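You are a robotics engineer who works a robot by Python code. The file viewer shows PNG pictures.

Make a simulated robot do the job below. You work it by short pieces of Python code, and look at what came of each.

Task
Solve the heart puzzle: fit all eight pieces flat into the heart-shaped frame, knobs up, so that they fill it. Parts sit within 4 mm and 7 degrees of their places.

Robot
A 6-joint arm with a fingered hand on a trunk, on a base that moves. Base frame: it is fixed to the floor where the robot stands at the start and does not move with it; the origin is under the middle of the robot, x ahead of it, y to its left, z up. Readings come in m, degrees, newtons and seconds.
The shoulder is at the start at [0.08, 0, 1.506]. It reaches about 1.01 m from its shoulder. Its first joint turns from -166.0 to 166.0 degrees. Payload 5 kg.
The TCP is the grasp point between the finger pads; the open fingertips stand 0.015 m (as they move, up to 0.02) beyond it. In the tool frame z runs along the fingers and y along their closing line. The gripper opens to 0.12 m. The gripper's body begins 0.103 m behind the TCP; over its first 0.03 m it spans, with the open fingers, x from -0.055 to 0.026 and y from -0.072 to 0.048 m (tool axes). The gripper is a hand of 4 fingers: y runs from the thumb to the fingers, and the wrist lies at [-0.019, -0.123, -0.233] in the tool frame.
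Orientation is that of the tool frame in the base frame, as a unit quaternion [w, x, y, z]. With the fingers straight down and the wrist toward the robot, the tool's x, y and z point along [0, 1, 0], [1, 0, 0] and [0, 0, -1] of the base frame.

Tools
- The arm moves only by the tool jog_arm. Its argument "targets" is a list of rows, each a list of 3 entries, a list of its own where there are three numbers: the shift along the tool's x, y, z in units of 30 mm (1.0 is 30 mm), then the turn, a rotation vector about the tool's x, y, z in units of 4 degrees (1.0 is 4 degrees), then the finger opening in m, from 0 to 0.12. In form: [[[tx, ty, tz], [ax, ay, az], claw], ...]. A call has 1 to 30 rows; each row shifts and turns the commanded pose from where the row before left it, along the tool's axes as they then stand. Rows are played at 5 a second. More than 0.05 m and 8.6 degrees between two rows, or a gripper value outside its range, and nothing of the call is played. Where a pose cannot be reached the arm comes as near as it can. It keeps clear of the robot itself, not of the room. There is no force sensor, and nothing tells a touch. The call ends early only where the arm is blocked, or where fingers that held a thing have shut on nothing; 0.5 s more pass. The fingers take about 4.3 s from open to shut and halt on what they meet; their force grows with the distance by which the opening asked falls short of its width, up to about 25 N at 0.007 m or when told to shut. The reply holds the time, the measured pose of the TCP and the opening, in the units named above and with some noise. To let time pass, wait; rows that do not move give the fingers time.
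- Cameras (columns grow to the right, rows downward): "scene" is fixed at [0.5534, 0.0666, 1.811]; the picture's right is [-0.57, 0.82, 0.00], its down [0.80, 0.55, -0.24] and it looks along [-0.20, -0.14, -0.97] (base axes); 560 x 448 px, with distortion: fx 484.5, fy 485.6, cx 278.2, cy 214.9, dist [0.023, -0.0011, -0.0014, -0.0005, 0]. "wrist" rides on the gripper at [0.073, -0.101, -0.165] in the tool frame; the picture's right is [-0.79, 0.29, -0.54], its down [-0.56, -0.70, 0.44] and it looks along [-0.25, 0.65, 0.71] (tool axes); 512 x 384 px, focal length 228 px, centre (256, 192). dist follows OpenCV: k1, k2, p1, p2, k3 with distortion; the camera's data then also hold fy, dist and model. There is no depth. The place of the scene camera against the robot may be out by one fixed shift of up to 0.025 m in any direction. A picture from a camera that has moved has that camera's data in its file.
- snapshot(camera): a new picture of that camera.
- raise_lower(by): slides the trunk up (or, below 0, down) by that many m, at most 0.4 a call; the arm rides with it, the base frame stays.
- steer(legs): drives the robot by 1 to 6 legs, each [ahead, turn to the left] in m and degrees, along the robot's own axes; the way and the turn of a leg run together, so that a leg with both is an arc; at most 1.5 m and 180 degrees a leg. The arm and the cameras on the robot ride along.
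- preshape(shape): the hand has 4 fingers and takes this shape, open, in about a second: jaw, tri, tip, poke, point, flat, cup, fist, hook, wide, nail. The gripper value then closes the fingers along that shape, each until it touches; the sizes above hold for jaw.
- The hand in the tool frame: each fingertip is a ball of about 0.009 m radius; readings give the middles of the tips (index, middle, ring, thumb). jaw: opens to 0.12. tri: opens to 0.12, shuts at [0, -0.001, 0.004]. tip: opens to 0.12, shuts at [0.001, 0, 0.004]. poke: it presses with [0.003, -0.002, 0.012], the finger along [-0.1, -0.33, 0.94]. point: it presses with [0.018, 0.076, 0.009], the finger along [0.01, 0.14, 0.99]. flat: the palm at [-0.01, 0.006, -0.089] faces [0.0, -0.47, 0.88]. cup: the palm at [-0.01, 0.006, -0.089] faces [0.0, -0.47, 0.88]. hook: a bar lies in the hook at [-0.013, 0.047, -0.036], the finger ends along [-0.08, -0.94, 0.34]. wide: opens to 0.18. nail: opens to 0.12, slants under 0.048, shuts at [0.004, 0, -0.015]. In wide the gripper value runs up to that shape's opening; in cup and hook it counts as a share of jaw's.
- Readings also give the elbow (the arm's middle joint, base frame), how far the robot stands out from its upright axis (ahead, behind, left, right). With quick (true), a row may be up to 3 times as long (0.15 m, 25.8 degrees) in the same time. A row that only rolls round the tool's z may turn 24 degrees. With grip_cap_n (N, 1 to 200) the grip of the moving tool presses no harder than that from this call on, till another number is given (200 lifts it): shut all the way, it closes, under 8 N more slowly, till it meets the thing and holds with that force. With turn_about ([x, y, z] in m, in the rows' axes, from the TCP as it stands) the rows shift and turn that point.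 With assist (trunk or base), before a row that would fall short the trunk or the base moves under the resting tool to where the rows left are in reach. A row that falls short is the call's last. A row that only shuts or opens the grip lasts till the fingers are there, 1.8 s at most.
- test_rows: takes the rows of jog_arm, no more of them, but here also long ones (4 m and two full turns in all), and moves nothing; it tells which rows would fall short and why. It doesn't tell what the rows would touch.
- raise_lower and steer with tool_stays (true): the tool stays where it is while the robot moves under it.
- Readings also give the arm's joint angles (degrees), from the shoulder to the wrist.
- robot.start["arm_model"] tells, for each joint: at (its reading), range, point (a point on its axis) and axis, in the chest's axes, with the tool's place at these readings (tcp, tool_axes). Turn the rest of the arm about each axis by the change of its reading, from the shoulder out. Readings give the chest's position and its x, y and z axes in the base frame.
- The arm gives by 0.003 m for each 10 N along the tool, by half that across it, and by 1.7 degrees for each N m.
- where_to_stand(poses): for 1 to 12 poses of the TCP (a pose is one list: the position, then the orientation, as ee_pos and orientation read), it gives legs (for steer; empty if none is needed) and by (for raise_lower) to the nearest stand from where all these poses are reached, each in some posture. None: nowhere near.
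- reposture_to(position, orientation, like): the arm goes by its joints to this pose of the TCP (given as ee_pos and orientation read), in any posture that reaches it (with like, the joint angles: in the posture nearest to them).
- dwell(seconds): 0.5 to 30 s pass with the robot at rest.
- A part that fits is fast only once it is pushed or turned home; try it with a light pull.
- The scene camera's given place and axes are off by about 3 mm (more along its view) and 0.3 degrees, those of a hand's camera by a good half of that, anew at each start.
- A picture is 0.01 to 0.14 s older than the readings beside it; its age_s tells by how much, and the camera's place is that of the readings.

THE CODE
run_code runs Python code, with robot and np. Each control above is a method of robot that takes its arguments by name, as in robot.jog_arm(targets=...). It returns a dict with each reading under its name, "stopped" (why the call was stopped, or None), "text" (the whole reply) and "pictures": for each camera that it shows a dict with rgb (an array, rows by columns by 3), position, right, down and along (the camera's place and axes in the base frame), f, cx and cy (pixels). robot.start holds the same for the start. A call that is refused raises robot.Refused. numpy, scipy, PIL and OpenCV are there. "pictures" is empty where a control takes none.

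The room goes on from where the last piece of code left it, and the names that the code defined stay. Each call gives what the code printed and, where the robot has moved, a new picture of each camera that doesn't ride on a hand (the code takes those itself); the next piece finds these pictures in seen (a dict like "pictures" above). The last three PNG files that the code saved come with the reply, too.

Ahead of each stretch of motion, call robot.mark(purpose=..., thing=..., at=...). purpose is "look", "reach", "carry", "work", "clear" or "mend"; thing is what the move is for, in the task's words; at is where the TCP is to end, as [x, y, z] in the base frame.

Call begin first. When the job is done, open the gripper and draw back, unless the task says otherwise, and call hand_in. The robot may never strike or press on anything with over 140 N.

Request:
begin()

```text
The code runs in /workdir/runs/start0.
clock: 0.0
ee_pos: [0.4756, -0.4177, 1.1165]
orientation: [0.0, 0.707, 0.707, -0.001]
finger_gap: 0.1196
shape: jaw
fingertips: [[0.0077, 0.0681, 0.0037], [-0.0146, 0.0689, 0.0044], [-0.0362, 0.0692, -0.0004], [-0.0007, -0.069, 0.0018]]
joint angles: [58.1, 28.4, 0.0, 100.7, 31.9, -104.9, -43.0]
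elbow: [0.2001, -0.1901, 1.1661]
trunk travel left (down, up): [-0.785, 0.055]
robot x, y, heading: [0.0004, -0.0019, 0.0]
stands out: [0.567, 0.296, 0.338, 0.493]
chest position: [0.0, -0.0009, 1.5049]
chest axes: [[1.0, 0.0, -0.0001], [0.0, 1.0, 0.0002], [0.0001, -0.0002, 1.0]]
at 0 s; pictures: scene
```

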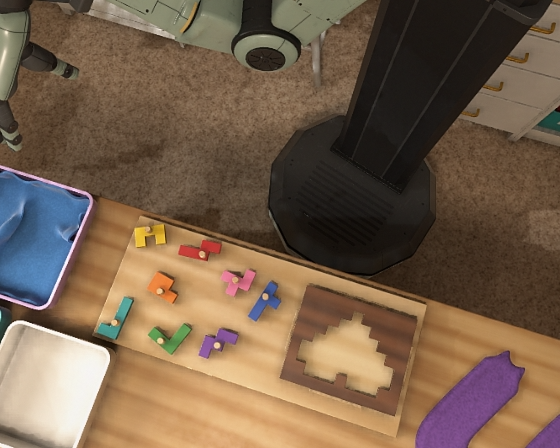

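```python
import cv2, os
from PIL import Image
s=robot.start
for k,v in s.items():
    if k not in('pictures',): print(k, v)
p=s['pictures']['scene']
print({k:v for k,v in p.items() if k!='rgb'})
im=p['rgb']
Image.fromarray(im).resize((1120,896),Image.LANCZOS).save('a.png')
Image.fromarray(im[200:380,80:300]).resize((220*6,180*6),Image.BICUBIC).save('b.png')
Image.fromarray(im[270:440,265:440]).resize((175*6,170*6),Image.BICUBIC).save('c.png')
print(os.getcwd())
```

```text
stopped None
text clock: 0.0
ee_pos: [0.4756, -0.4177, 1.1165]
orientation: [0.0, 0.707, 0.707, -0.001]
finger_gap: 0.1196
shape: jaw
fingertips: [[0.0077, 0.0681, 0.0037], [-0.0146, 0.0689, 0.0044], [-0.0362, 0.0692, -0.0004], [-0.0007, -0.069, 0.0018]]
joint angles: [58.1, 28.4, 0.0, 100.7, 31.9, -104.9, -43.0]
elbow: [0.2001, -0.1901, 1.1661]
trunk travel left (down, up): [-0.785, 0.055]
robot x, y, heading: [0.0004, -0.0019, 0.0]
stands out: [0.567, 0.296, 0.338, 0.493]
chest position: [0.0, -0.0009, 1.5049]
chest axes: [[1.0, 0.0, -0.0001], [0.0, 1.0, 0.0002], [0.0001, -0.0002, 1.0]]
clock 0.0
ee_pos [0.4756, -0.4177, 1.1165]
orientation [0.0, 0.707, 0.707, -0.001]
finger_gap 0.1196
shape jaw
fingertips [[0.0077, 0.0681, 0.0037], [-0.0146, 0.0689, 0.0044], [-0.0362, 0.0692, -0.0004], [-0.0007, -0.069, 0.0018]]
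joint angles [58.1, 28.4, 0.0, 100.7, 31.9, -104.9, -43.0]
elbow [0.2001, -0.1901, 1.1661]
trunk travel left (down, up) [-0.785, 0.055]
robot x, y, heading [0.0004, -0.0019, 0.0]
stands out [0.567, 0.296, 0.338, 0.493]
chest position [0.0, -0.0009, 1.5049]
chest axes [[1.0, 0.0, -0.0001], [0.0, 1.0, 0.0002], [0.0001, -0.0002, 1.0]]
arm_model {'at': [58.14, 28.4, 0.0, 100.66, 31.92, -104.87, -43.03], 'range': [[-164.0, 164.0], [-66.0, 124.0], [0.0, 0.0], [2.0, 147.0], [-164.0, 164.0], [-115.0, 115.0], [-172.0, 172.0]], 'point': [[0.0799, 0.0002, 0.1051], [0.0799, 0.0002, 0.0001], [0.1106, -0.0491, -0.1074], [0.2001, -0.1932, -0.3396], [0.2575, -0.2856, -0.3011], [0.3523, -0.4381, -0.1555], [0.3944, -0.4381, -0.2114]], 'axis': [[0.0001, -0.0002, -1.0], [-0.8494, -0.5278, 0.0], [0.0, 0.0, 0.0], [-0.8494, -0.5278, 0.0], [0.4098, -0.6594, 0.6302], [-0.545, -0.731, -0.4105], [0.6018, -0.0002, -0.7986]], 'slides': [False, False, False, False, False, False, False], 'tcp': [0.4752, -0.4187, -0.3885], 'tool_axes': [[0.0001, 1.0, -0.0002], [1.0, -0.0001, 0.0], [0.0, -0.0002, -1.0]]}
{'position': array([0.5534, 0.0666, 1.811 ]), 'right': array([-0.5686,  0.8226,  0.    ]), 'down': array([ 0.7984,  0.5518, -0.241 ]), 'along': array([-0.1983, -0.137 , -0.9705]), 'f': 484.5, 'cx': 278.2, 'cy': 214.9, 'fy': 485.6, 'dist': array([ 0.023 , -0.0011, -0.0014, -0.0005,  0.    ]), 'model': 'radial', 'age_s': 0.102}
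/workdir/runs/start0
at 0 s; pictures: a.png, b.png, c.png
```

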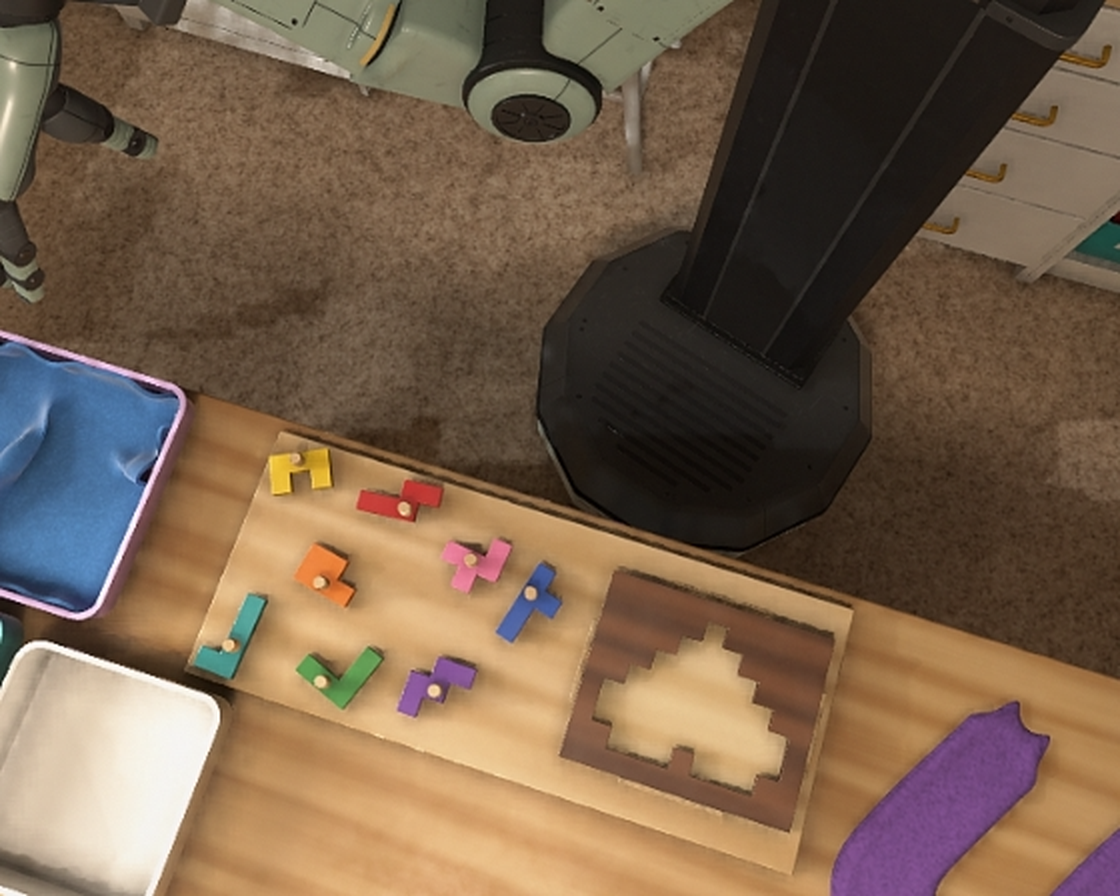

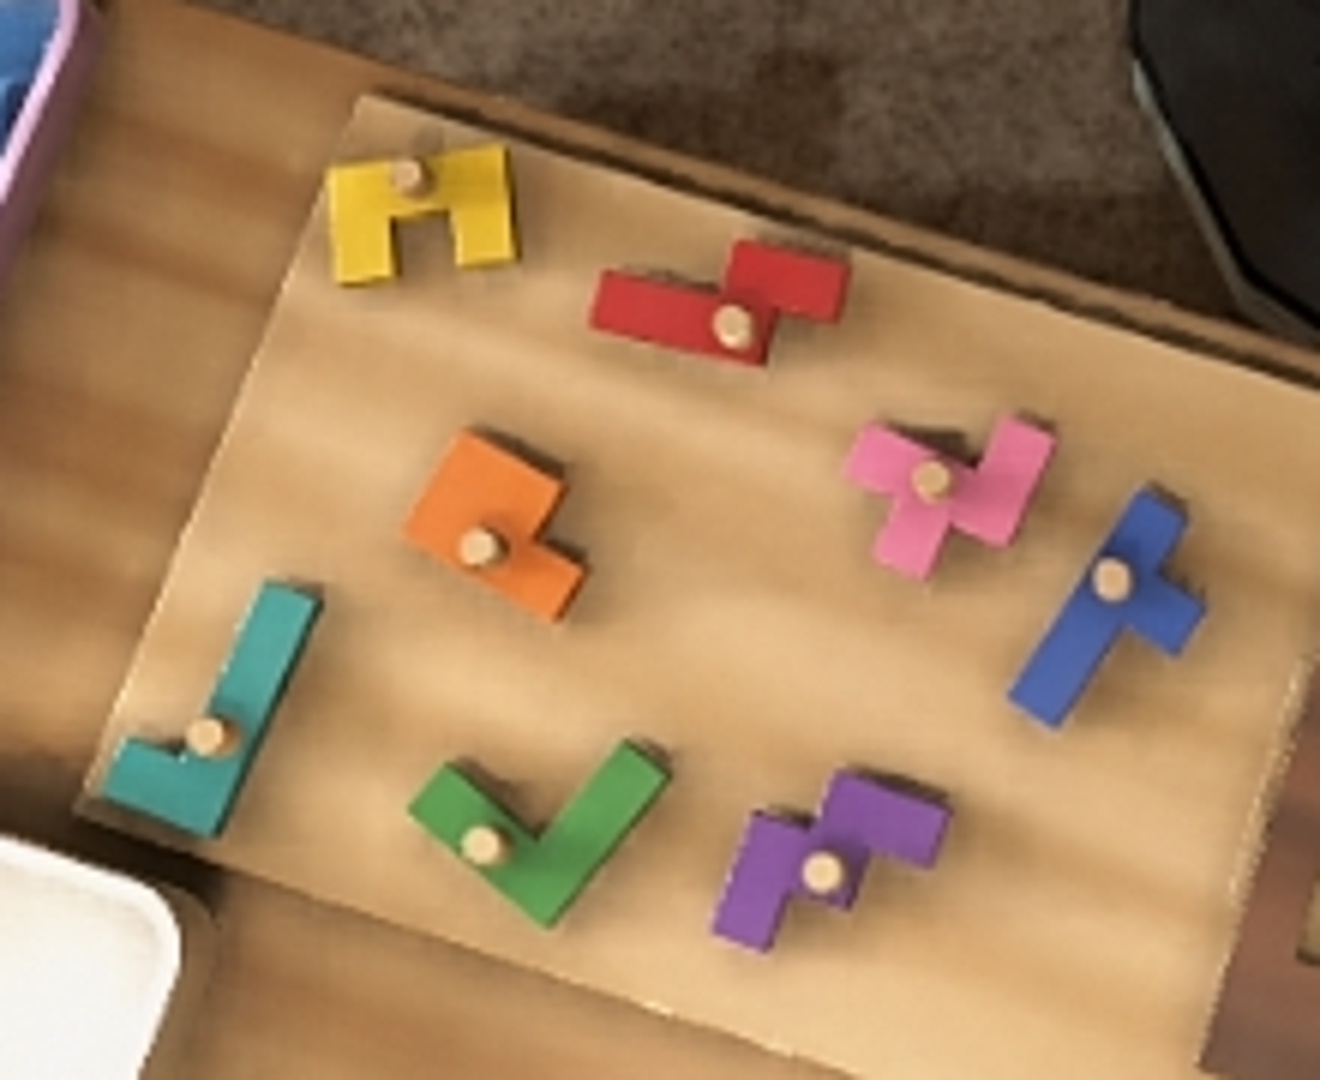

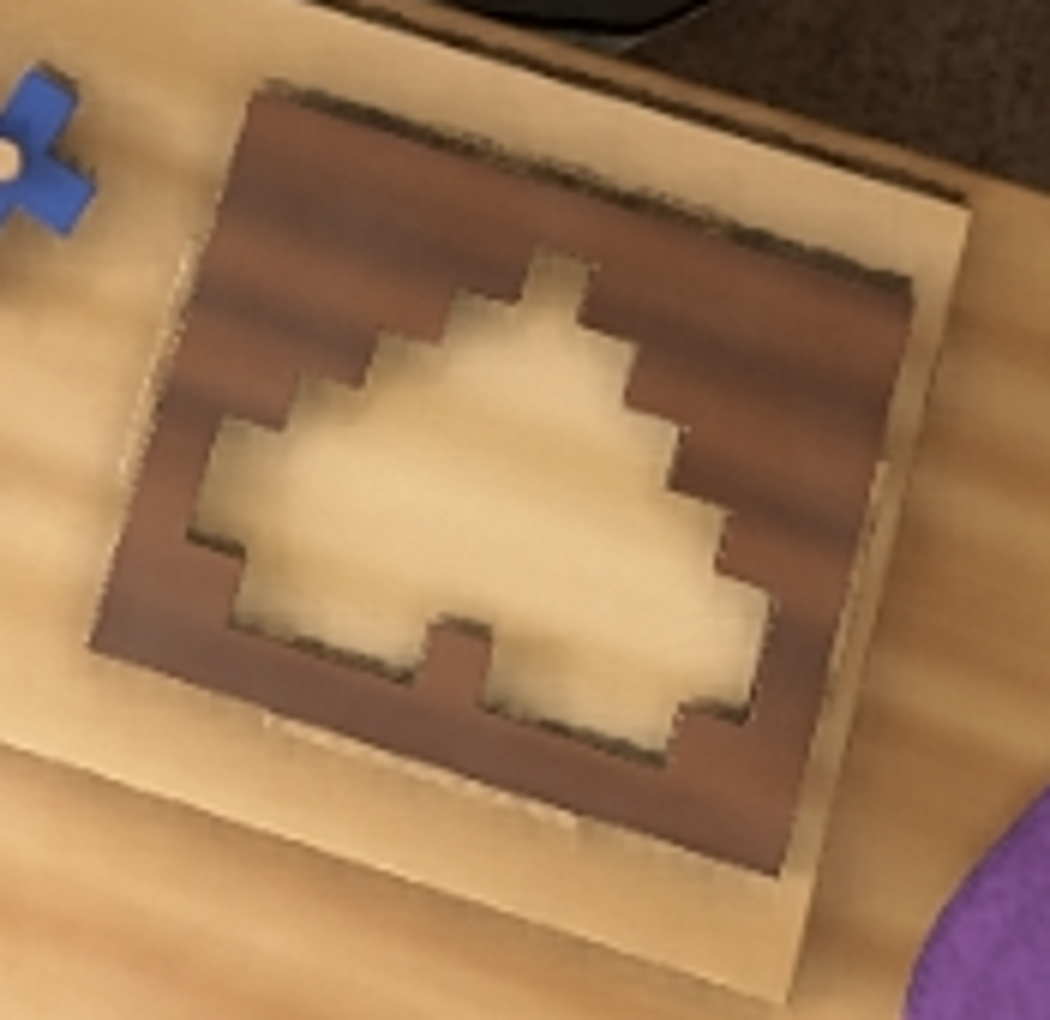

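```python
def snap(cam,n=1):
    ims=[];ps=[]
    for i in range(n):
        r=robot.snapshot(camera=cam); p=r['pictures'][cam]; ims.append(p['rgb'].astype(np.float32)); ps.append(p)
    q=dict(ps[0]); q['rgb']=np.mean(ims,0)
    for k in('position','right','down','along'): q[k]=np.mean([x[k] for x in ps],0)
    q['r']=r
    return q
S0=snap('scene',8); W0=snap('wrist',8)
print(W0['r']['text'])
print({k:v for k,v in W0.items() if k not in('rgb','r')})
def save(a,name,s=1,interp=Image.BICUBIC):
    a=np.clip(a,0,255).astype(np.uint8); Image.fromarray(a).resize((int(a.shape[1]*s),int(a.shape[0]*s)),interp).save(name)
save(W0['rgb'],'a.png',2.5); save(S0['rgb'][200:380,80:300],'b.png',6)
```

```text
taken
{'position': array([ 0.3746, -0.3454,  1.2817]), 'right': array([ 0.2881, -0.7895,  0.542 ]), 'down': array([-0.7013, -0.5593, -0.442 ]), 'along': array([ 0.652 , -0.2528, -0.7149]), 'f': 228.1, 'cx': 256.0, 'cy': 192.0, 'age_s': 0.053}
at 0 s; pictures: a.png, b.png
```

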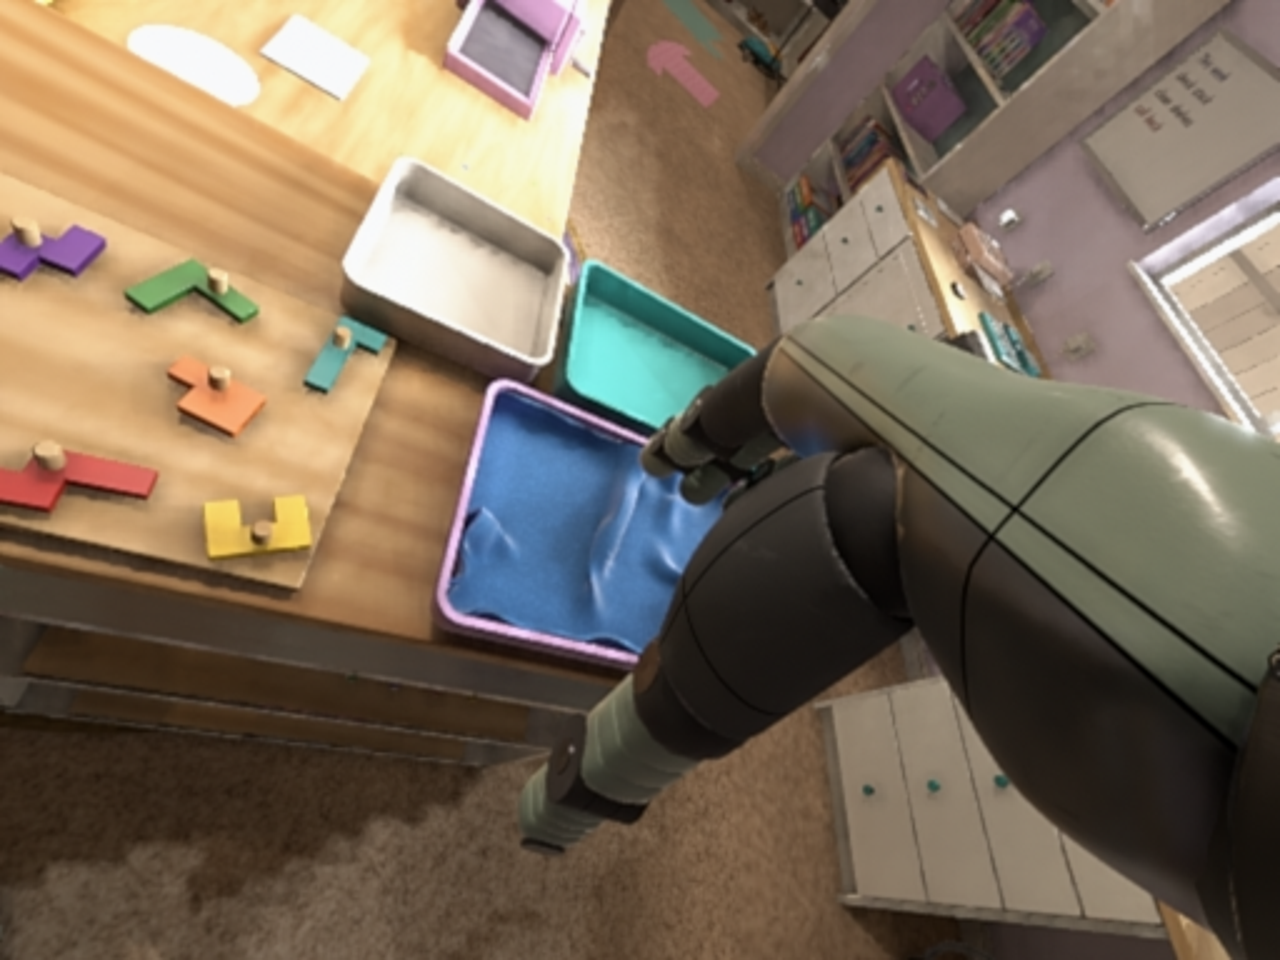

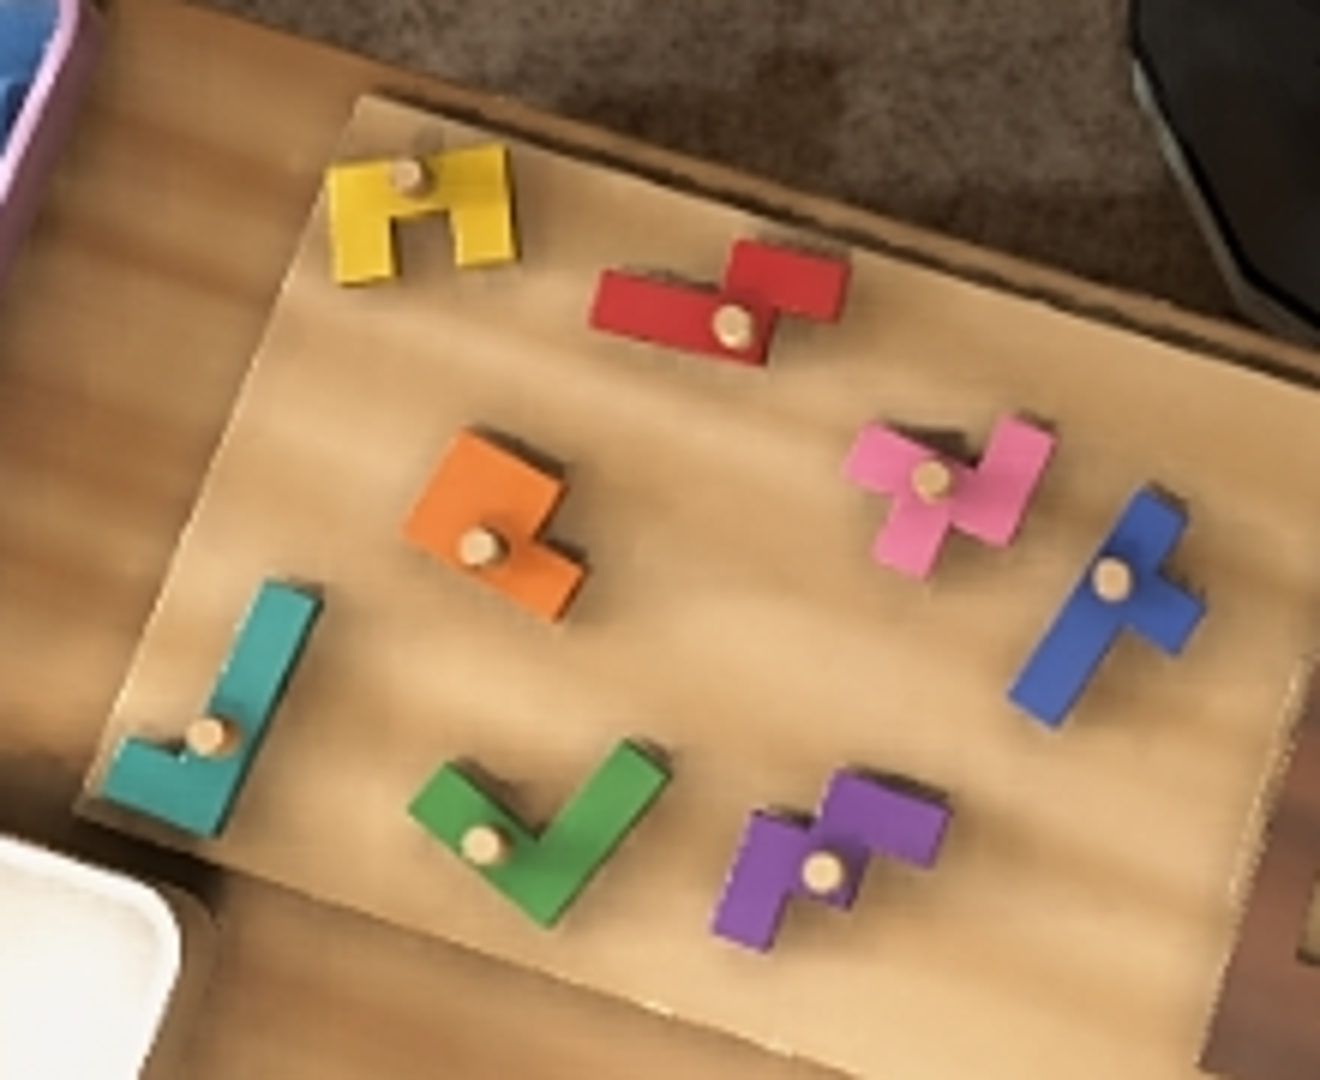

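```python
from scipy.spatial.transform import Rotation as Rot
from scipy.optimize import least_squares
np.set_printoptions(precision=4,suppress=True,linewidth=160)
def camR(c):
    M=np.array([c['right'],c['down'],c['along']],float); u,s_,vt=np.linalg.svd(M); return u@vt
def proj(c,P):
    P=np.atleast_2d(P); X=(P-c['position'])@camR(c).T
    x=X[:,0]/X[:,2]; y=X[:,1]/X[:,2]
    if 'dist' in c:
        k1,k2,p1,p2,k3=c['dist']; r2=x*x+y*y; g=1+k1*r2+k2*r2*r2+k3*r2**3
        x,y=x*g+2*p1*x*y+p2*(r2+2*x*x), y*g+p1*(r2+2*y*y)+2*p2*x*y
    return np.c_[c['f']*x+c['cx'],c.get('fy',c['f'])*y+c['cy']]
def ray(c,uv):
    uv=np.atleast_2d(uv).astype(float)
    K=np.array([[c['f'],0,c['cx']],[0,c.get('fy',c['f']),c['cy']],[0,0,1.]])
    n=cv2.undistortPoints(uv.reshape(-1,1,2),K,np.array(c.get('dist',np.zeros(5)),float)).reshape(-1,2)
    d=np.c_[n,np.ones(len(n))]@camR(c); return d/np.linalg.norm(d,axis=1)[:,None]
def onz(c,uv,z):
    d=ray(c,uv); return c['position']+d*((z-c['position'][2])/d[:,2])[:,None]
def tri(obs):
    A=np.zeros((3,3));b=np.zeros(3)
    for c,uv in obs:
        d=ray(c,uv)[0];M=np.eye(3)-np.outer(d,d);A+=M;b+=M@c['position']
    X=np.linalg.solve(A,b)
    return X,[np.linalg.norm(np.cross(ray(c,uv)[0],X-c['position'])) for c,uv in obs]
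pairs={'Uk':((407,178),(262,529)),'Nk':((731,326),(47,450)),'Pk':((478,547),(219,374)),'Lk':((206,737),(342,332)),'Vk':((482,846),(217,275)),'Wk':((821,872),(24,226)),
'U1':((328,166),(310,545)),'U2':((506,144),(208,556)),'U3':((518,260),(205,502)),'U4':((336,285),(304,496)),'N1':((603,269),(148,495)),'N2':((588,326),(158,470)),
'P1':((465,428),(234,432)),'P2':((402,530),(266,399)),'L1':((266,579),(327,389)),'L2':((100,793),(388,336)),'V1':((548,927),(194,259)),'B':((360,95),(299,587))}
for k,(a,b) in pairs.items():
    X,e=tri([(S0,(a[0]/6+80,a[1]/6+200)),(W0,(b[0]/2.5,b[1]/2.5))]); print(k,X,np.array(e))
R0=Rot.from_quat(np.roll(s['orientation'],-1)).as_matrix()
tips=np.array(s['fingertips'])@R0.T+s['ee_pos']
print(proj(S0,tips)); print(proj(W0,tips)*2.5)
a=cv2.resize(S0['rgb'][0:170,0:110],None,fx=6,fy=6,interpolation=cv2.INTER_CUBIC)
for u in proj(S0,tips): cv2.circle(a,tuple((u*6).astype(int)),int(6*484*.009/.75),(255,0,0),1)
save(a,'a.png')
```

```text
Uk [ 0.5298 -0.2629  0.8599] [0.0036 0.0036]
Nk [ 0.5085 -0.1453  0.8588] [0.003 0.003]
Pk [ 0.6125 -0.1688  0.8568] [0.0039 0.0039]
Lk [ 0.7083 -0.2015  0.8566] [0.0052 0.0052]
Vk [ 0.6857 -0.1098  0.8554] [0.0042 0.0042]
Wk [ 0.6315 -0.0175  0.8536] [0.0037 0.0037]
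U1 [ 0.5412 -0.2912  0.8476] [0.0041 0.0041]
U2 [ 0.5018 -0.2476  0.8479] [0.0028 0.0028]
U3 [ 0.5315 -0.2212  0.844 ] [0.0023 0.0023]
U4 [ 0.5718 -0.2651  0.8431] [0.0039 0.0039]
N1 [ 0.5175 -0.1954  0.8455] [0.0024 0.0024]
N2 [ 0.5352 -0.1876  0.8446] [0.003 0.003]
P1 [ 0.5856 -0.2003  0.8439] [0.0031 0.0031]
P2 [ 0.6237 -0.1967  0.8414] [0.0036 0.0036]
L1 [ 0.6609 -0.2222  0.8429] [0.0044 0.0044]
L2 [ 0.745  -0.2236  0.8412] [0.0038 0.0038]
V1 [ 0.6968 -0.0808  0.8392] [0.0029 0.0029]
B [ 0.5156 -0.3021  0.8373] [0.0036 0.0036]
[[ 24.8451 147.4259]
 [ 13.5964 140.1533]
 [  0.994  131.469 ]
 [ 78.5776  77.1441]]
[[658.7301 462.0969]
 [697.4657 489.9702]
 [740.9325 511.5322]
 [555.1572 811.2831]]
at 0 s; pictures: a.png
```

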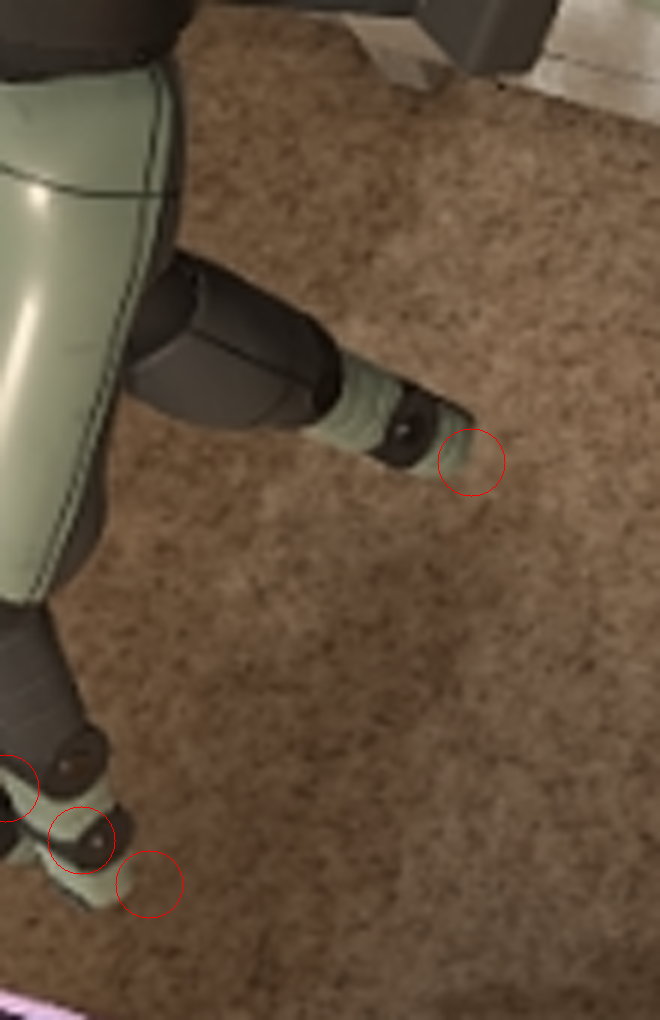

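```python
SH={'U':[(0,0),(-1,0),(1,0),(-1,-1),(1,-1)],'N':[(0,0),(-1,0),(-2,0),(0,1),(1,1)],'P':[(0,0),(-1,0),(1,0),(-1,1),(0,1)],
'F':[(0,0),(-1,0),(0,-1),(1,0),(1,1)],'Y':[(0,0),(0,1),(1,0),(0,-1),(0,-2)],'L':[(0,0),(0,1),(0,2),(0,-1),(-1,-1)],
'V':[(0,0),(-1,0),(1,0),(1,1),(1,2)],'W':[(0,0),(-1,0),(-1,-1),(0,1),(1,1)]}
HEART=[(x,-r) for r in range(5) for x in range(-r,r+1)]+[(x,-5) for x in range(-4,5)]+[(x,-6) for x in(-3,-2,-1,1,2,3)]
def rotc(c,k):
    for _ in range(k%4): c=[(-y,x) for x,y in c]
    return c
HS=set(HEART); pl=[]
for n,c in SH.items():
    for k in range(4):
        for h in HEART:
            cc=frozenset((x+h[0],y+h[1]) for x,y in rotc(c,k))
            if cc<=HS: pl.append((n,k,h,cc))
sols=[]
def rec(free,used,cur):
    if not free: sols.append(list(cur));return
    c=min(free)
    for p_ in pl:
        if p_[0] not in used and c in p_[3] and p_[3]<=free: rec(free-p_[3],used|{p_[0]},cur+[p_])
rec(frozenset(HS),set(),[])
print(len(sols))
for so in sols:
    g={}
    for n,k,h,cc in so:
        for c in cc: g[c]=n if c==h else n.lower()
    print([(n,k,h) for n,k,h,_ in so])
    for y in range(0,-7,-1): print(' '.join(g.get((x,y),'.') for x in range(-4,5)))
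```

```text
1
[('U', 2, (-3, -5)), ('V', 0, (-2, -6)), ('F', 2, (-2, -3)), ('N', 1, (0, -2)), ('Y', 2, (1, -5)), ('W', 1, (1, -1)), ('L', 2, (2, -4)), ('P', 3, (3, -5))]
. . . . w . . . .
. . . n w W . . .
. . f n N w w . .
. f F f n y l l .
u f u v n y L p p
u U u v y Y l P p
. v V v . y l p .
at 0 s; pictures: none, as the robot has not moved
```

```python
SOL={n:(k,h) for n,k,h,_ in sols[0]}
save(W0['rgb'][75:245,0:170],'a.png',7)
save(S0['rgb'][270:440,265:440],'c.png',7)
print([m for m in dir(robot) if not m.startswith('_')])
try:
    import shapely; print('shapely')
except Exception as e: print(e)
import time
```

```text
['Refused', 'start']
No module named 'shapely'
at 0 s; pictures: a.png, c.png
```

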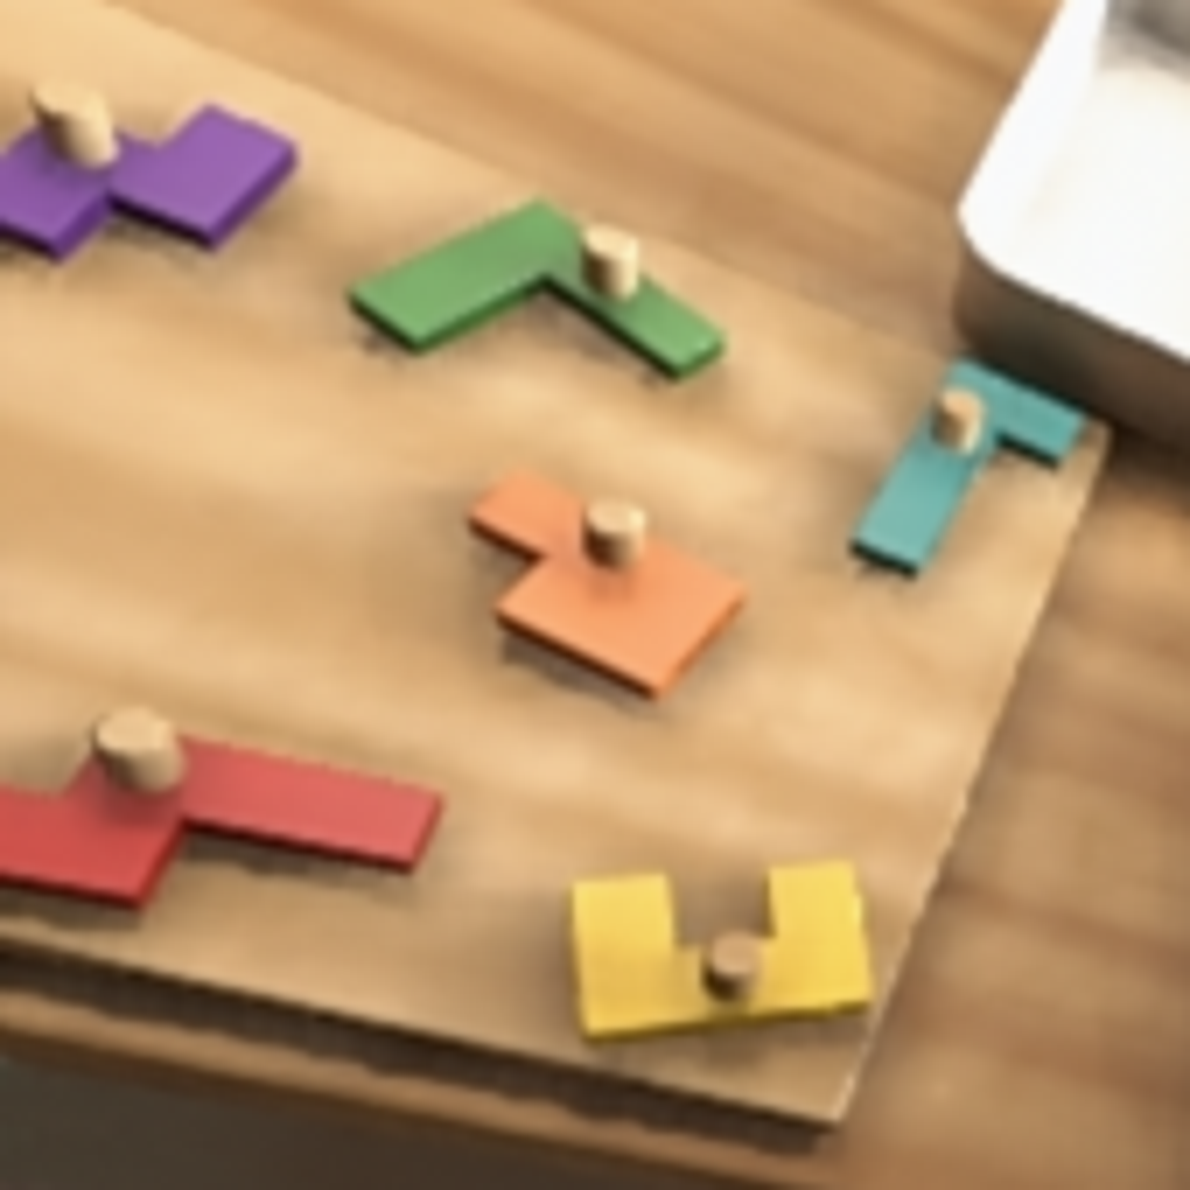

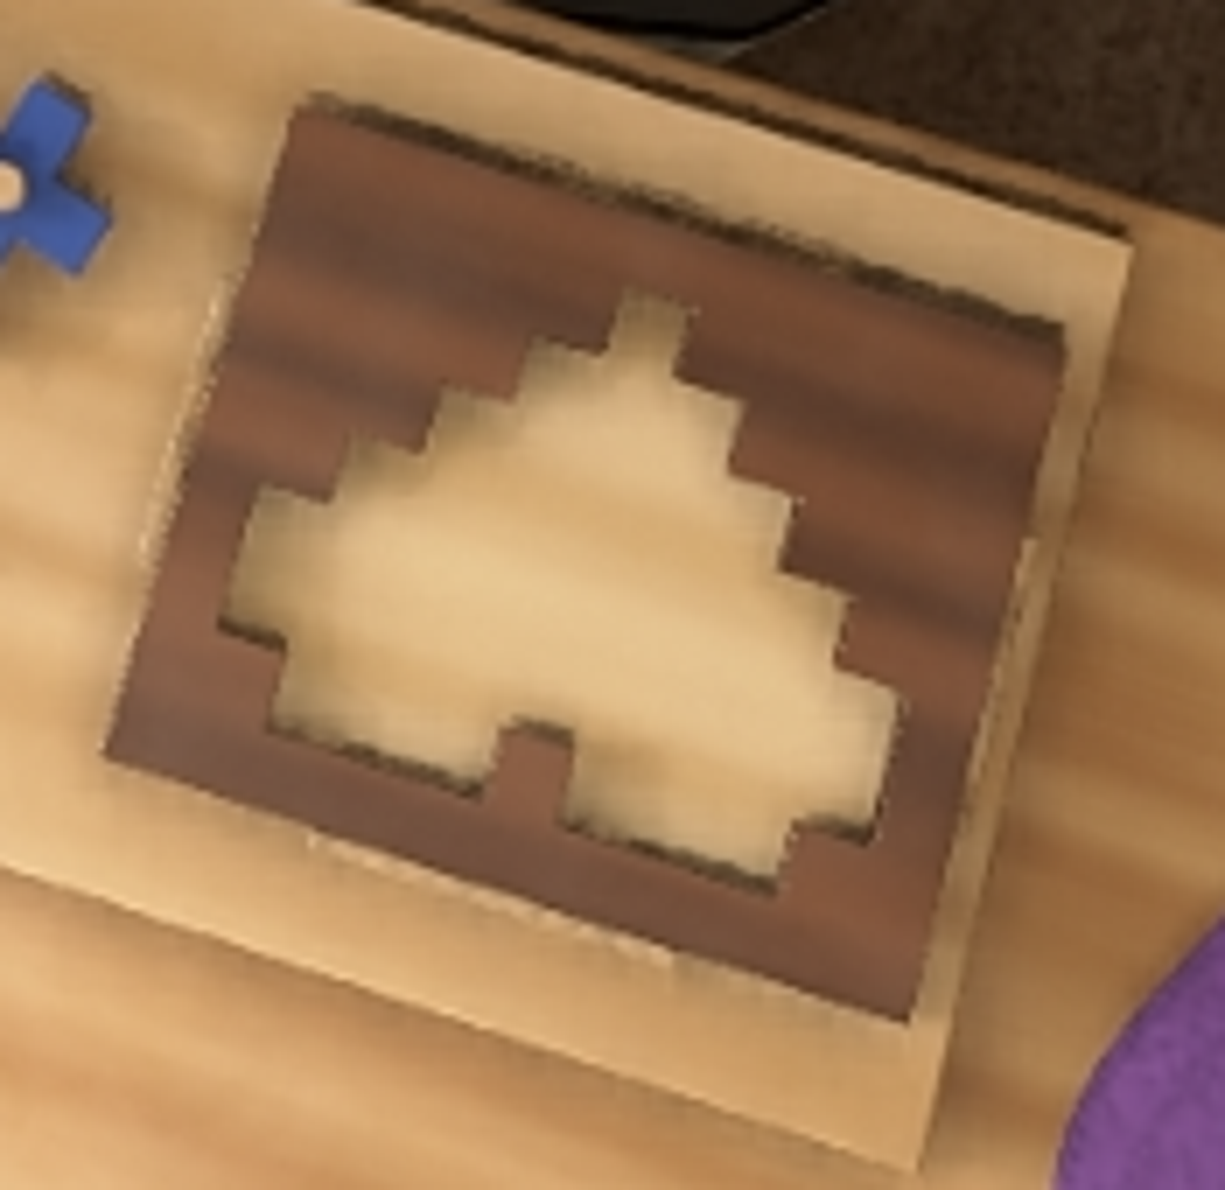

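```python
lib=r'''
import numpy as np, cv2, copy
from scipy.ndimage import map_coordinates
from scipy.spatial.transform import Rotation as Rot
from scipy.optimize import least_squares
def outline(cells):
    S=set(cells);E={}
    for x,y in cells:
        if (x,y-1) not in S:E[(x-.5,y-.5)]=(x+.5,y-.5)
        if (x+1,y) not in S:E[(x+.5,y-.5)]=(x+.5,y+.5)
        if (x,y+1) not in S:E[(x+.5,y+.5)]=(x-.5,y+.5)
        if (x-1,y) not in S:E[(x-.5,y+.5)]=(x-.5,y-.5)
    a=min(E);P=[a];b=E[a]
    while b!=a:P.append(b);b=E[b]
    P=np.array(P);V=[];O=[]
    for i in range(len(P)):
        d1=P[i]-P[i-1];d2=P[(i+1)%len(P)]-P[i]
        if abs(d1@d2)<.5: V.append(P[i]);O.append(np.array([d1[1],-d1[0]])+np.array([d2[1],-d2[0]]))
    return np.array(V),np.array(O)
OUT={n:outline(c) for n,c in SH.items()};OUT['H']=outline(HEART)
def Rz(a): return np.array([[np.cos(a),-np.sin(a),0],[np.sin(a),np.cos(a),0],[0,0,1.]])
def rv(v): return cv2.Rodrigues(np.asarray(v,float))[0]
FLIP=np.diag([1.,-1,-1])
def poly(X,n):
    V,O=OUT[n]
    return V*X['c'][0]+O*(X['gf'][0] if n=='H' else -X['g'][0])
def thick(X,n): return X['tf'][0] if n=='H' else X['t'][0]
def toolpose(X,im):
    d=X.get('d_'+im['id'],np.zeros(6))
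    return rv(d[3:])@im['Rt'],im['pt']+d[:3]
def cam(X,im):
    if im['kind']=='scene':
        c={k:im[k] for k in('f','fy','cx','cy','dist')};d=X['sc']
        M=camR(im)@rv(d[3:]).T;c['position']=im['position']+d[:3]
    else:
        c={k:im[k] for k in('f','cx','cy')};d=X['wc'];R,p=toolpose(X,im)
        M=CAM_R@rv(d[3:]).T@R.T;c['position']=p+R@(CAM_P+d[:3])
    c['right'],c['down'],c['along']=M;return c
def opose(X,key,im=None):
    # origin: knob cell centre at the TOP face
    v=X[key];n=key[0]
    if len(v)==3: return Rz(v[2]),np.array([v[0],v[1],X['z0'][0]+thick(X,n)])
    if len(v)==6 and 'h' in key[1:]:
        R,p=toolpose(X,im); return R@rv([v[3],v[4],0])@FLIP@Rz(v[5]),p+R@v[:3]
    return rv([v[3],v[4],0])@Rz(v[5]),v[:3]
def inpoly(V,q):
    x,y=q[...,0],q[...,1];r=np.zeros(x.shape,bool)
    for i in range(len(V)):
        a,b=V[i],V[(i+1)%len(V)]
        if abs(a[0]-b[0])<1e-9: r^=((a[1]>y)!=(b[1]>y))&(x<a[0])
    return r
def occluded(X,im,c,P,marg=0.0015):
    d=c['position']-P;d/=np.linalg.norm(d,axis=1)[:,None]
    ts=np.arange(0.0008,0.12,0.0008);Q=P[:,None]+d[:,None]*ts[None,:,None];o=np.zeros(len(P),bool)
    for key in im['objs']:
        n=key[0];R,p=opose(X,key,im);q=(Q-p)@R;t=thick(X,n)
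        z=(q[...,2]<0)&(q[...,2]>-t);ins=np.zeros(z.shape,bool)
        ins[z]=inpoly(poly(X,n),q[z])^(n=='H')
        if n!='H': ins|=(np.hypot(q[...,0],q[...,1])<X['kr'][0]+marg)&(q[...,2]>0)&(q[...,2]<X['kh'][0]+marg)
        o|=ins.any(1)
    return o
def mpoints(X,im,key,e,sv,lv):
    # e>=0: outline edge, at share sv, level lv (0 top,1 bottom); e=-1: knob rim at angle sv and height share lv
    n=key[0];V=poly(X,n);R,p=opose(X,key,im)
    q=V[e]*(1-sv[:,None])+V[(e+1)%len(V)]*sv[:,None];L=np.c_[q,-lv*thick(X,n)]
    k=e<0
    if k.any(): L[k]=np.c_[X['kr'][0]*np.cos(sv[k]),X['kr'][0]*np.sin(sv[k]),lv[k]*X['kh'][0]]
    return L@R.T+p
def samp(img,uv):
    return np.stack([map_coordinates(img[...,k],[uv[...,1]-.5,uv[...,0]-.5],order=3,prefilter=False,mode='nearest') for k in range(3)],-1)
def prep(im):
    from scipy.ndimage import spline_filter
    if 'sp' not in im: im['sp']=np.stack([spline_filter(im['rgb'][...,k].astype(float)) for k in range(3)],-1)
HUE={'U':48,'N':358,'P':21,'F':338,'Y':224,'L':176,'V':112,'W':281,'H':14}
def hueok(col,n):
    h=cv2.cvtColor((np.clip(col,1,255)/255).astype(np.float32)[None],cv2.COLOR_RGB2HSV)[0]
    dh=np.abs((h[:,0]-HUE[n]+180)%360-180)
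    if n=='H': return (dh<20)&(h[:,1]>.15)&(h[:,2]<.78)
    return (dh<{'U':9,'P':9}.get(n,22))&(h[:,1]>.22)
def measure(X,im,rng=2.0,keys=None):
    prep(im);c=cam(X,im);out=[];Hh,Ww=im['rgb'].shape[:2]
    for key in (keys or im.get('use') or im['objs']):
        n=key[0];V=poly(X,n);R,p=opose(X,key,im);cl=(c['position']-p)@R;t=thick(X,n);sg=-1 if n=='H' else 1
        E=[];Sv=[];Lv=[];Ty=[]
        for i in range(len(V)):
            a,b=V[i],V[(i+1)%len(V)];d=(b-a)/np.linalg.norm(b-a);nn=sg*np.array([d[1],-d[0]])
            W=np.array([[*a,0],[*b,0],[*a,-t]])@R.T+p
            if ((W-c['position'])@c['along']).min()<.03: continue
            u=proj(c,W);ln=np.linalg.norm(u[1]-u[0])
            if ln<5 or ln>600: continue
            tt=(u[1]-u[0])/ln;sw=abs(tt[0]*(u[2]-u[0])[1]-tt[1]*(u[2]-u[0])[0])
            ss=np.linspace(2/ln,1-2/ln,max(2,int((ln-4)/1.5)+1));front=(cl[:2]-a)@nn>0
            ls=[(0,0)] if (not front or sw<.35) else ([(0,1),(1,2)] if sw>2.8 else [])
            for l,ty in ls: E+=[i]*len(ss);Sv+=list(ss);Lv+=[l]*len(ss);Ty+=[ty]*len(ss)
        if n!='H':
            ac=np.arctan2(cl[1],cl[0])
            for a in np.linspace(-1.35,1.35,9):
                E+=[-1,-1];Sv+=[ac+np.pi+a,ac+a];Lv+=[1,0];Ty+=[3,4]
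        if not E: continue
        E=np.array(E);Sv=np.array(Sv);Lv=np.array(Lv,float);Ty=np.array(Ty)
        P=mpoints(X,im,key,E,Sv,Lv);u=proj(c,P);tt=proj(c,mpoints(X,im,key,E,Sv+1e-3,Lv))-u;tt/=np.linalg.norm(tt,axis=1)[:,None]
        N=sg*np.c_[-tt[:,1],tt[:,0]]
        ok=(u[:,0]>4)&(u[:,0]<Ww-4)&(u[:,1]>4)&(u[:,1]<Hh-4)&((P-c['position'])@c['along']>.03)
        if not ok.any(): continue
        k=np.where(ok&(E>=0))[0]
        if len(k): ok[k]&=~occluded(X,im,c,P[k],marg=1.5*np.linalg.norm(cl)/c['f'])
        if 'mask' in im: ok&=~im['mask'][np.clip(u[:,1].astype(int),0,Hh-1),np.clip(u[:,0].astype(int),0,Ww-1)]
        if not ok.any(): continue
        E,Sv,Lv,Ty,u,N,tt=[x[ok] for x in(E,Sv,Lv,Ty,u,N,tt)]
        os_=np.arange(-rng-.5,rng+.51,.1)
        pr=np.mean([samp(im['sp'],u[:,None]+N[:,None]*os_[None,:,None]+tt[:,None]*w) for w in(-.5,0,.5)],0)
        gr=np.linalg.norm(pr[:,10:]-pr[:,:-10],axis=2);o2=os_[5:-5]
        pk=np.zeros(gr.shape,bool);pk[:,1:-1]=(gr[:,1:-1]>=gr[:,2:])&(gr[:,1:-1]>gr[:,:-2])
        sc=np.where(pk,gr*np.exp(-.5*(o2/(.6*rng))**2),0);j=sc.argmax(1);g=gr[np.arange(len(j)),j];ok=(sc.max(1)>0)&(g>14)
        m=u+N*o2[j][:,None];ci=samp(im['sp'],m-1.5*N);co=samp(im['sp'],m+1.5*N);hi=hueok(ci,n);ho=hueok(co,n)
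        if n=='H': ok&=np.select([Ty==0,Ty==1,Ty==2],[hi&(co.sum(1)>ci.sum(1)+30),hi&(co.sum(1)<ci.sum(1)),co.sum(1)>ci.sum(1)+30],False)
        else: ok&=np.select([Ty==0,Ty==1,Ty==2,Ty>=3],[hi&~ho,hi&(co.sum(1)<ci.sum(1)),hi&~ho,ho&~hi],False)
        if ok.sum()>2: out.append(dict(im=im,key=key,e=E[ok],s=Sv[ok],l=Lv[ok],ty=Ty[ok],m=m[ok],N=N[ok]))
    return out
WT=np.array([1,1,.5,.7,.5])
def resid(X,o,c=None):
    c=c or cam(X,o['im'])
    r=((proj(c,mpoints(X,o['im'],o['key'],o['e'],o['s'],o['l']))-o['m'])*o['N']).sum(1)
    b=X['b_'+o['im']['kind']]
    return r+(b[5:8][np.minimum(o['ty'],2)] if o['key'][0]=='H' else b[o['ty']])
def solve(X,obs,free,PRI,sig=.35):
    X=dict(X);sl={};i=0
    for k in free: sl[k]=slice(i,i+len(X[k]));i+=len(X[k])
    n=i
    for it in range(5):
        A=np.zeros((n,n));b=np.zeros(n);cc={}
        for o in obs:
            im=o['im'];cid=im['id']
            if cid not in cc: cc[cid]=cam(X,im)
            r=resid(X,o,cc[cid]);w=WT[o['ty']]**2/(1+(r/.45)**2)/sig**2*im.get('w',1.)*.4
            J=[];I=[];ck=('sc',) if im['kind']=='scene' else('wc','d_'+cid)
            for k in ('z0','t','tf','c','g','gf','kr','kh','b_'+im['kind'],o['key'])+ck:
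                if k not in sl: continue
                for j in range(len(X[k])):
                    Y=dict(X);Y[k]=X[k].copy();Y[k][j]+=1e-6
                    if k in ck:
                        if (cid,k,j) not in cc: cc[cid,k,j]=cam(Y,im)
                        c=cc[cid,k,j]
                    else: c=cc[cid]
                    J.append((resid(Y,o,c)-r)/1e-6);I.append(sl[k].start+j)
            if not J: continue
            J=np.array(J);A[np.ix_(I,I)]+=(J*w)@J.T;b[I]-=(J*w)@r
        for k in free:
            mu,sd=PRI.get(k,(X[k],np.ones(len(X[k]))*.3));I=np.arange(sl[k].start,sl[k].stop)
            A[I,I]+=1/np.square(sd);b[I]-=(X[k]-mu)/np.square(sd)
        C=np.linalg.inv(A);d=C@b
        for k in free: X[k]=X[k]+d[sl[k]]
    return X,{k:np.sqrt(np.diag(C))[sl[k]] for k in free}
def fit(X,ims,free,PRI,rngs=(3,2,1.5),keys=None):
    for r in rngs:
        obs=[o for im in ims for o in measure(X,im,r,None if keys is None else [k for k in keys if k in im['objs']])]
        X,sd=solve(X,obs,free,PRI)
    return X,sd,obs
def draw(X,im,name,box=None,s=None,obs=None,extra=()):
    c=cam(X,im);H,W=im['rgb'].shape[:2];x0,y0,x1,y1=[int(v) for v in (box or(0,0,W,H))];x0=max(x0,0);y0=max(y0,0);x1=min(x1,W);y1=min(y1,H)
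    s=s or max(1,int(1300/max(x1-x0,y1-y0)))
    a=np.ascontiguousarray(np.clip(cv2.resize(im['rgb'][y0:y1,x0:x1].astype(np.float32),None,fx=s,fy=s,interpolation=cv2.INTER_CUBIC),0,255).astype(np.uint8))
    def pl(P,col):
        if ((P-c['position'])@c['along']).min()>.03: cv2.polylines(a,[np.round(((proj(c,P)-[x0,y0])*s-.5)*16).astype(np.int32)],True,col,1,cv2.LINE_AA,4)
    for key in list(im['objs'])+list(extra):
        n=key[0];V=poly(X,n);R,p=opose(X,key,im);col=(0,255,255) if key in extra else(255,255,255)
        pl(np.c_[V,np.zeros(len(V))]@R.T+p,col)
        if n!='H' and key not in extra:
            an=np.linspace(0,6.283,24);pl(np.c_[X['kr'][0]*np.cos(an),X['kr'][0]*np.sin(an),an*0+X['kh'][0]]@R.T+p,(0,0,255))
    for o in obs or []:
        if o['im'] is im:
            for m,ty in zip(o['m'],o['ty']): cv2.circle(a,tuple(int(v) for v in (m-[x0,y0])*s),1,[(0,255,0),(255,255,0),(0,0,0),(0,255,0),(0,0,0)][ty],-1)
    Image.fromarray(a).save(name)
'''
exec(lib)
def qR(q): return Rot.from_quat(np.roll(q,-1)).as_matrix()
print(W0['r'].keys())
rs=[robot.snapshot(camera='wrist') for i in range(4)]
for r in rs: print(r.get('ee_pos'),r.get('orientation'),r['pictures']['wrist']['position'],r['pictures']['wrist']['along'])
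print((W0['position']-s['ee_pos'])@R0, camR(W0)@R0)
```

```text
dict_keys(['stopped', 'text', 'taken', 'pictures'])
None None [ 0.3746 -0.3454  1.2817] [ 0.652  -0.2528 -0.7149]
None None [ 0.3746 -0.3454  1.2817] [ 0.652  -0.2528 -0.7149]
None None [ 0.3746 -0.3454  1.2817] [ 0.652  -0.2528 -0.7149]
None None [ 0.3746 -0.3454  1.2817] [ 0.652  -0.2528 -0.7149]
[ 0.0721 -0.1012 -0.1652] [[-0.7903  0.2873 -0.5412]
 [-0.5587 -0.7007  0.4437]
 [-0.2518  0.653   0.7143]]
at 0 s; pictures: none, as the robot has not moved
```

```python
CAM_R=camR(W0)@R0; CAM_P=np.array([0.0726,-0.1011,-0.1651])
IMS=[]
def mk(q,kind,objs):
    q['kind']=kind;q['id']=f'{kind[0]}{len(IMS)}';q['objs']=list(objs);IMS.append(q)
    if kind=='wrist':
        q['Rt']=camR(q).T@CAM_R;q['pt']=q['position']-q['Rt']@CAM_P
        X['d_'+q['id']]=np.zeros(6);PRI['d_'+q['id']]=(np.zeros(6),np.r_[[.0004]*3,[np.radians(.08)]*3])
    return q
A=np.array
X={'z0':A([.836]),'t':A([.007]),'tf':A([.007]),'c':A([.0205]),'g':A([.0007]),'gf':A([.0005]),'kr':A([.0065]),'kh':A([.015]),'sc':np.zeros(6),'wc':np.zeros(6),'b_scene':np.zeros(8),'b_wrist':np.zeros(8)}
PRI={'sc':(np.zeros(6),np.r_[[.012]*3,[np.radians(.3)]*3]),'wc':(np.zeros(6),np.r_[[.002]*3,[np.radians(.2)]*3]),'b_scene':(np.zeros(8),np.ones(8)*.1),'b_wrist':(np.zeros(8),np.ones(8)*.1),
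't':(A([.007]),A([.003])),'tf':(A([.007]),A([.002])),'g':(A([.0007]),A([.001])),'gf':(A([.0005]),A([.001])),'kr':(A([.0065]),A([.002])),'kh':(A([.015]),A([.005]))}
names=list(SH)
mk(S0,'scene',names+['H']);mk(W0,'wrist',names+['H'])
# coarse: point bundle
ks=[k for k in pairs if k!='B']
def f(v):
    Y=dict(X);Y['sc']=v[:6];Y['wc']=v[6:12];cs=cam(Y,S0);cw=cam(Y,W0);r=[]
    for k in ks:
        a,b=pairs[k];z=v[12]+(v[13] if k[1]=='k' else 0)
        r+=list((proj(cw,onz(cs,(a[0]/6+80,a[1]/6+200),z))[0]-A(b)/2.5)/.6)
    r+=list((proj(cs,tips[[0,3]])-A([[100,878],[440,443]])/6).ravel()/2)
    return np.r_[r,v[:6]/PRI['sc'][1],v[6:12]/PRI['wc'][1]]
so=least_squares(f,np.r_[np.zeros(12),.843,.015],x_scale=.001);v=so.x;print(v,so.fun)
X['sc']=v[:6];X['wc']=v[6:12];X['z0']=A([v[12]-.007]);X['kh']=v[13:14]
kn={'U':(407,178,7),'N':(731,326,-11),'P':(478,547,-31),'F':(930,480,-25),'Y':(1110,578,-31),'L':(206,737,-22),'V':(482,846,-41),'W':(821,872,-18),'H':((650/7+265-80)*6,(328/7+270-200)*6,-17)}
cs=cam(X,S0)
for n,(u,w,a) in kn.items():
    z=v[12]+(v[13] if n!='H' else 0);uv=A([u/6+80,w/6+200]);P=onz(cs,[uv,uv+10*A([np.cos(np.radians(a)),-np.sin(np.radians(a))])],z)
    X[n]=A([P[0,0],P[0,1],np.arctan2(*(P[1]-P[0])[1::-1])])
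GL=['z0','t','tf','c','g','gf','kr','kh','sc','wc','b_scene','b_wrist']
t0=time.time();X,sd,obs=fit(X,[S0,W0],GL+names+['H','d_w1'],PRI,(2.5,2,1.5,1.5));print(time.time()-t0)
for k in sd: print(k,X[k],sd[k])
for o in obs: print(o['im']['id'],o['key'],len(o['e']),resid(X,o).std().round(2))
draw(X,S0,'a.png',(85,210,430,425),4,obs);draw(X,W0,'b.png',(0,75,170,245),obs=obs)
```

```text
[-0.0059  0.002  -0.0124  0.0013 -0.0024  0.0013 -0.0009 -0.0005 -0.0009  0.0004  0.0011  0.0011  0.8381  0.0153] [ 0.321  -0.7895  1.2754 -0.295   0.5649 -0.3854  1.577   0.2588  0.5828 -0.011   0.8707 -0.9758  1.2524  0.5208  0.1264  0.9295 -2.3051  0.0462  0.0104
 -0.8815 -0.7769  0.8097  0.2579  0.2937 -0.7419  0.5952 -0.5865 -0.4874  0.7206  0.4552 -1.0989  0.3807 -1.991  -0.2863  0.2981 -0.6705 -0.5599 -0.162
 -0.4947  0.167  -1.0372  0.241  -0.4571  0.2452 -0.4521 -0.2399 -0.4425  0.1283  0.3211  0.3099]
0.8400723934173584
z0 [0.8265] [0.0094]
t [0.0073] [0.0027]
tf [0.0069] [0.0019]
c [0.0204] [0.0004]
g [0.0005] [0.0002]
gf [-0.0018] [0.0003]
kr [0.0059] [0.0003]
kh [0.0157] [0.0013]
sc [-0.003   0.0083 -0.0067  0.001  -0.0024 -0.0004] [0.0054 0.0082 0.0095 0.0042 0.0043 0.0033]
wc [-0.0002  0.0001 -0.0002 -0.0005  0.0029  0.    ] [0.002  0.002  0.002  0.0028 0.0028 0.003 ]
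b_scene [-0.0264  0.      0.      0.0179 -0.0162  0.0443  0.      0.    ] [0.073  0.1    0.1    0.0898 0.0924 0.0984 0.1    0.1   ]
b_wrist [ 0.0272  0.001   0.     -0.0118  0.0079  0.      0.      0.    ] [0.0859 0.0974 0.1    0.0981 0.0935 0.1    0.1    0.1   ]
U [ 0.5313 -0.258   2.3139] [0.0036 0.0027 0.0095]
N [ 0.5095 -0.1379  1.9409] [0.0033 0.0041 0.0082]
P [ 0.6151 -0.1615  1.6749] [0.0048 0.0038 0.0194]
F [ 0.5138 -0.0539  1.7561] [0.0034 0.0054 0.0103]
Y [0.5064 0.0136 1.6067] [0.0034 0.0065 0.0085]
L [ 0.711  -0.1955  1.8122] [0.0064 0.0034 0.0089]
V [ 0.6878 -0.1026  1.5068] [0.006  0.0047 0.0091]
W [ 0.6333 -0.0088  1.8451] [0.0052 0.0062 0.0087]
H [0.4349 0.1823 1.8712] [0.003  0.0094 0.0039]
d_w1 [ 0.     -0.      0.      0.0005 -0.0001 -0.    ] [0.0004 0.0004 0.0004 0.0014 0.0014 0.0014]
s0 U 41 0.19
s0 N 48 0.38
s0 P 24 0.2
s0 F 64 0.18
s0 Y 74 0.27
s0 L 43 0.21
s0 V 38 0.23
s0 W 51 0.32
s0 H 132 0.36
w1 U 53 0.27
w1 N 37 0.22
w1 P 4 0.19
w1 L 38 0.26
w1 V 34 0.15
w1 W 26 0.13
at 0 s; pictures: a.png, b.png
```

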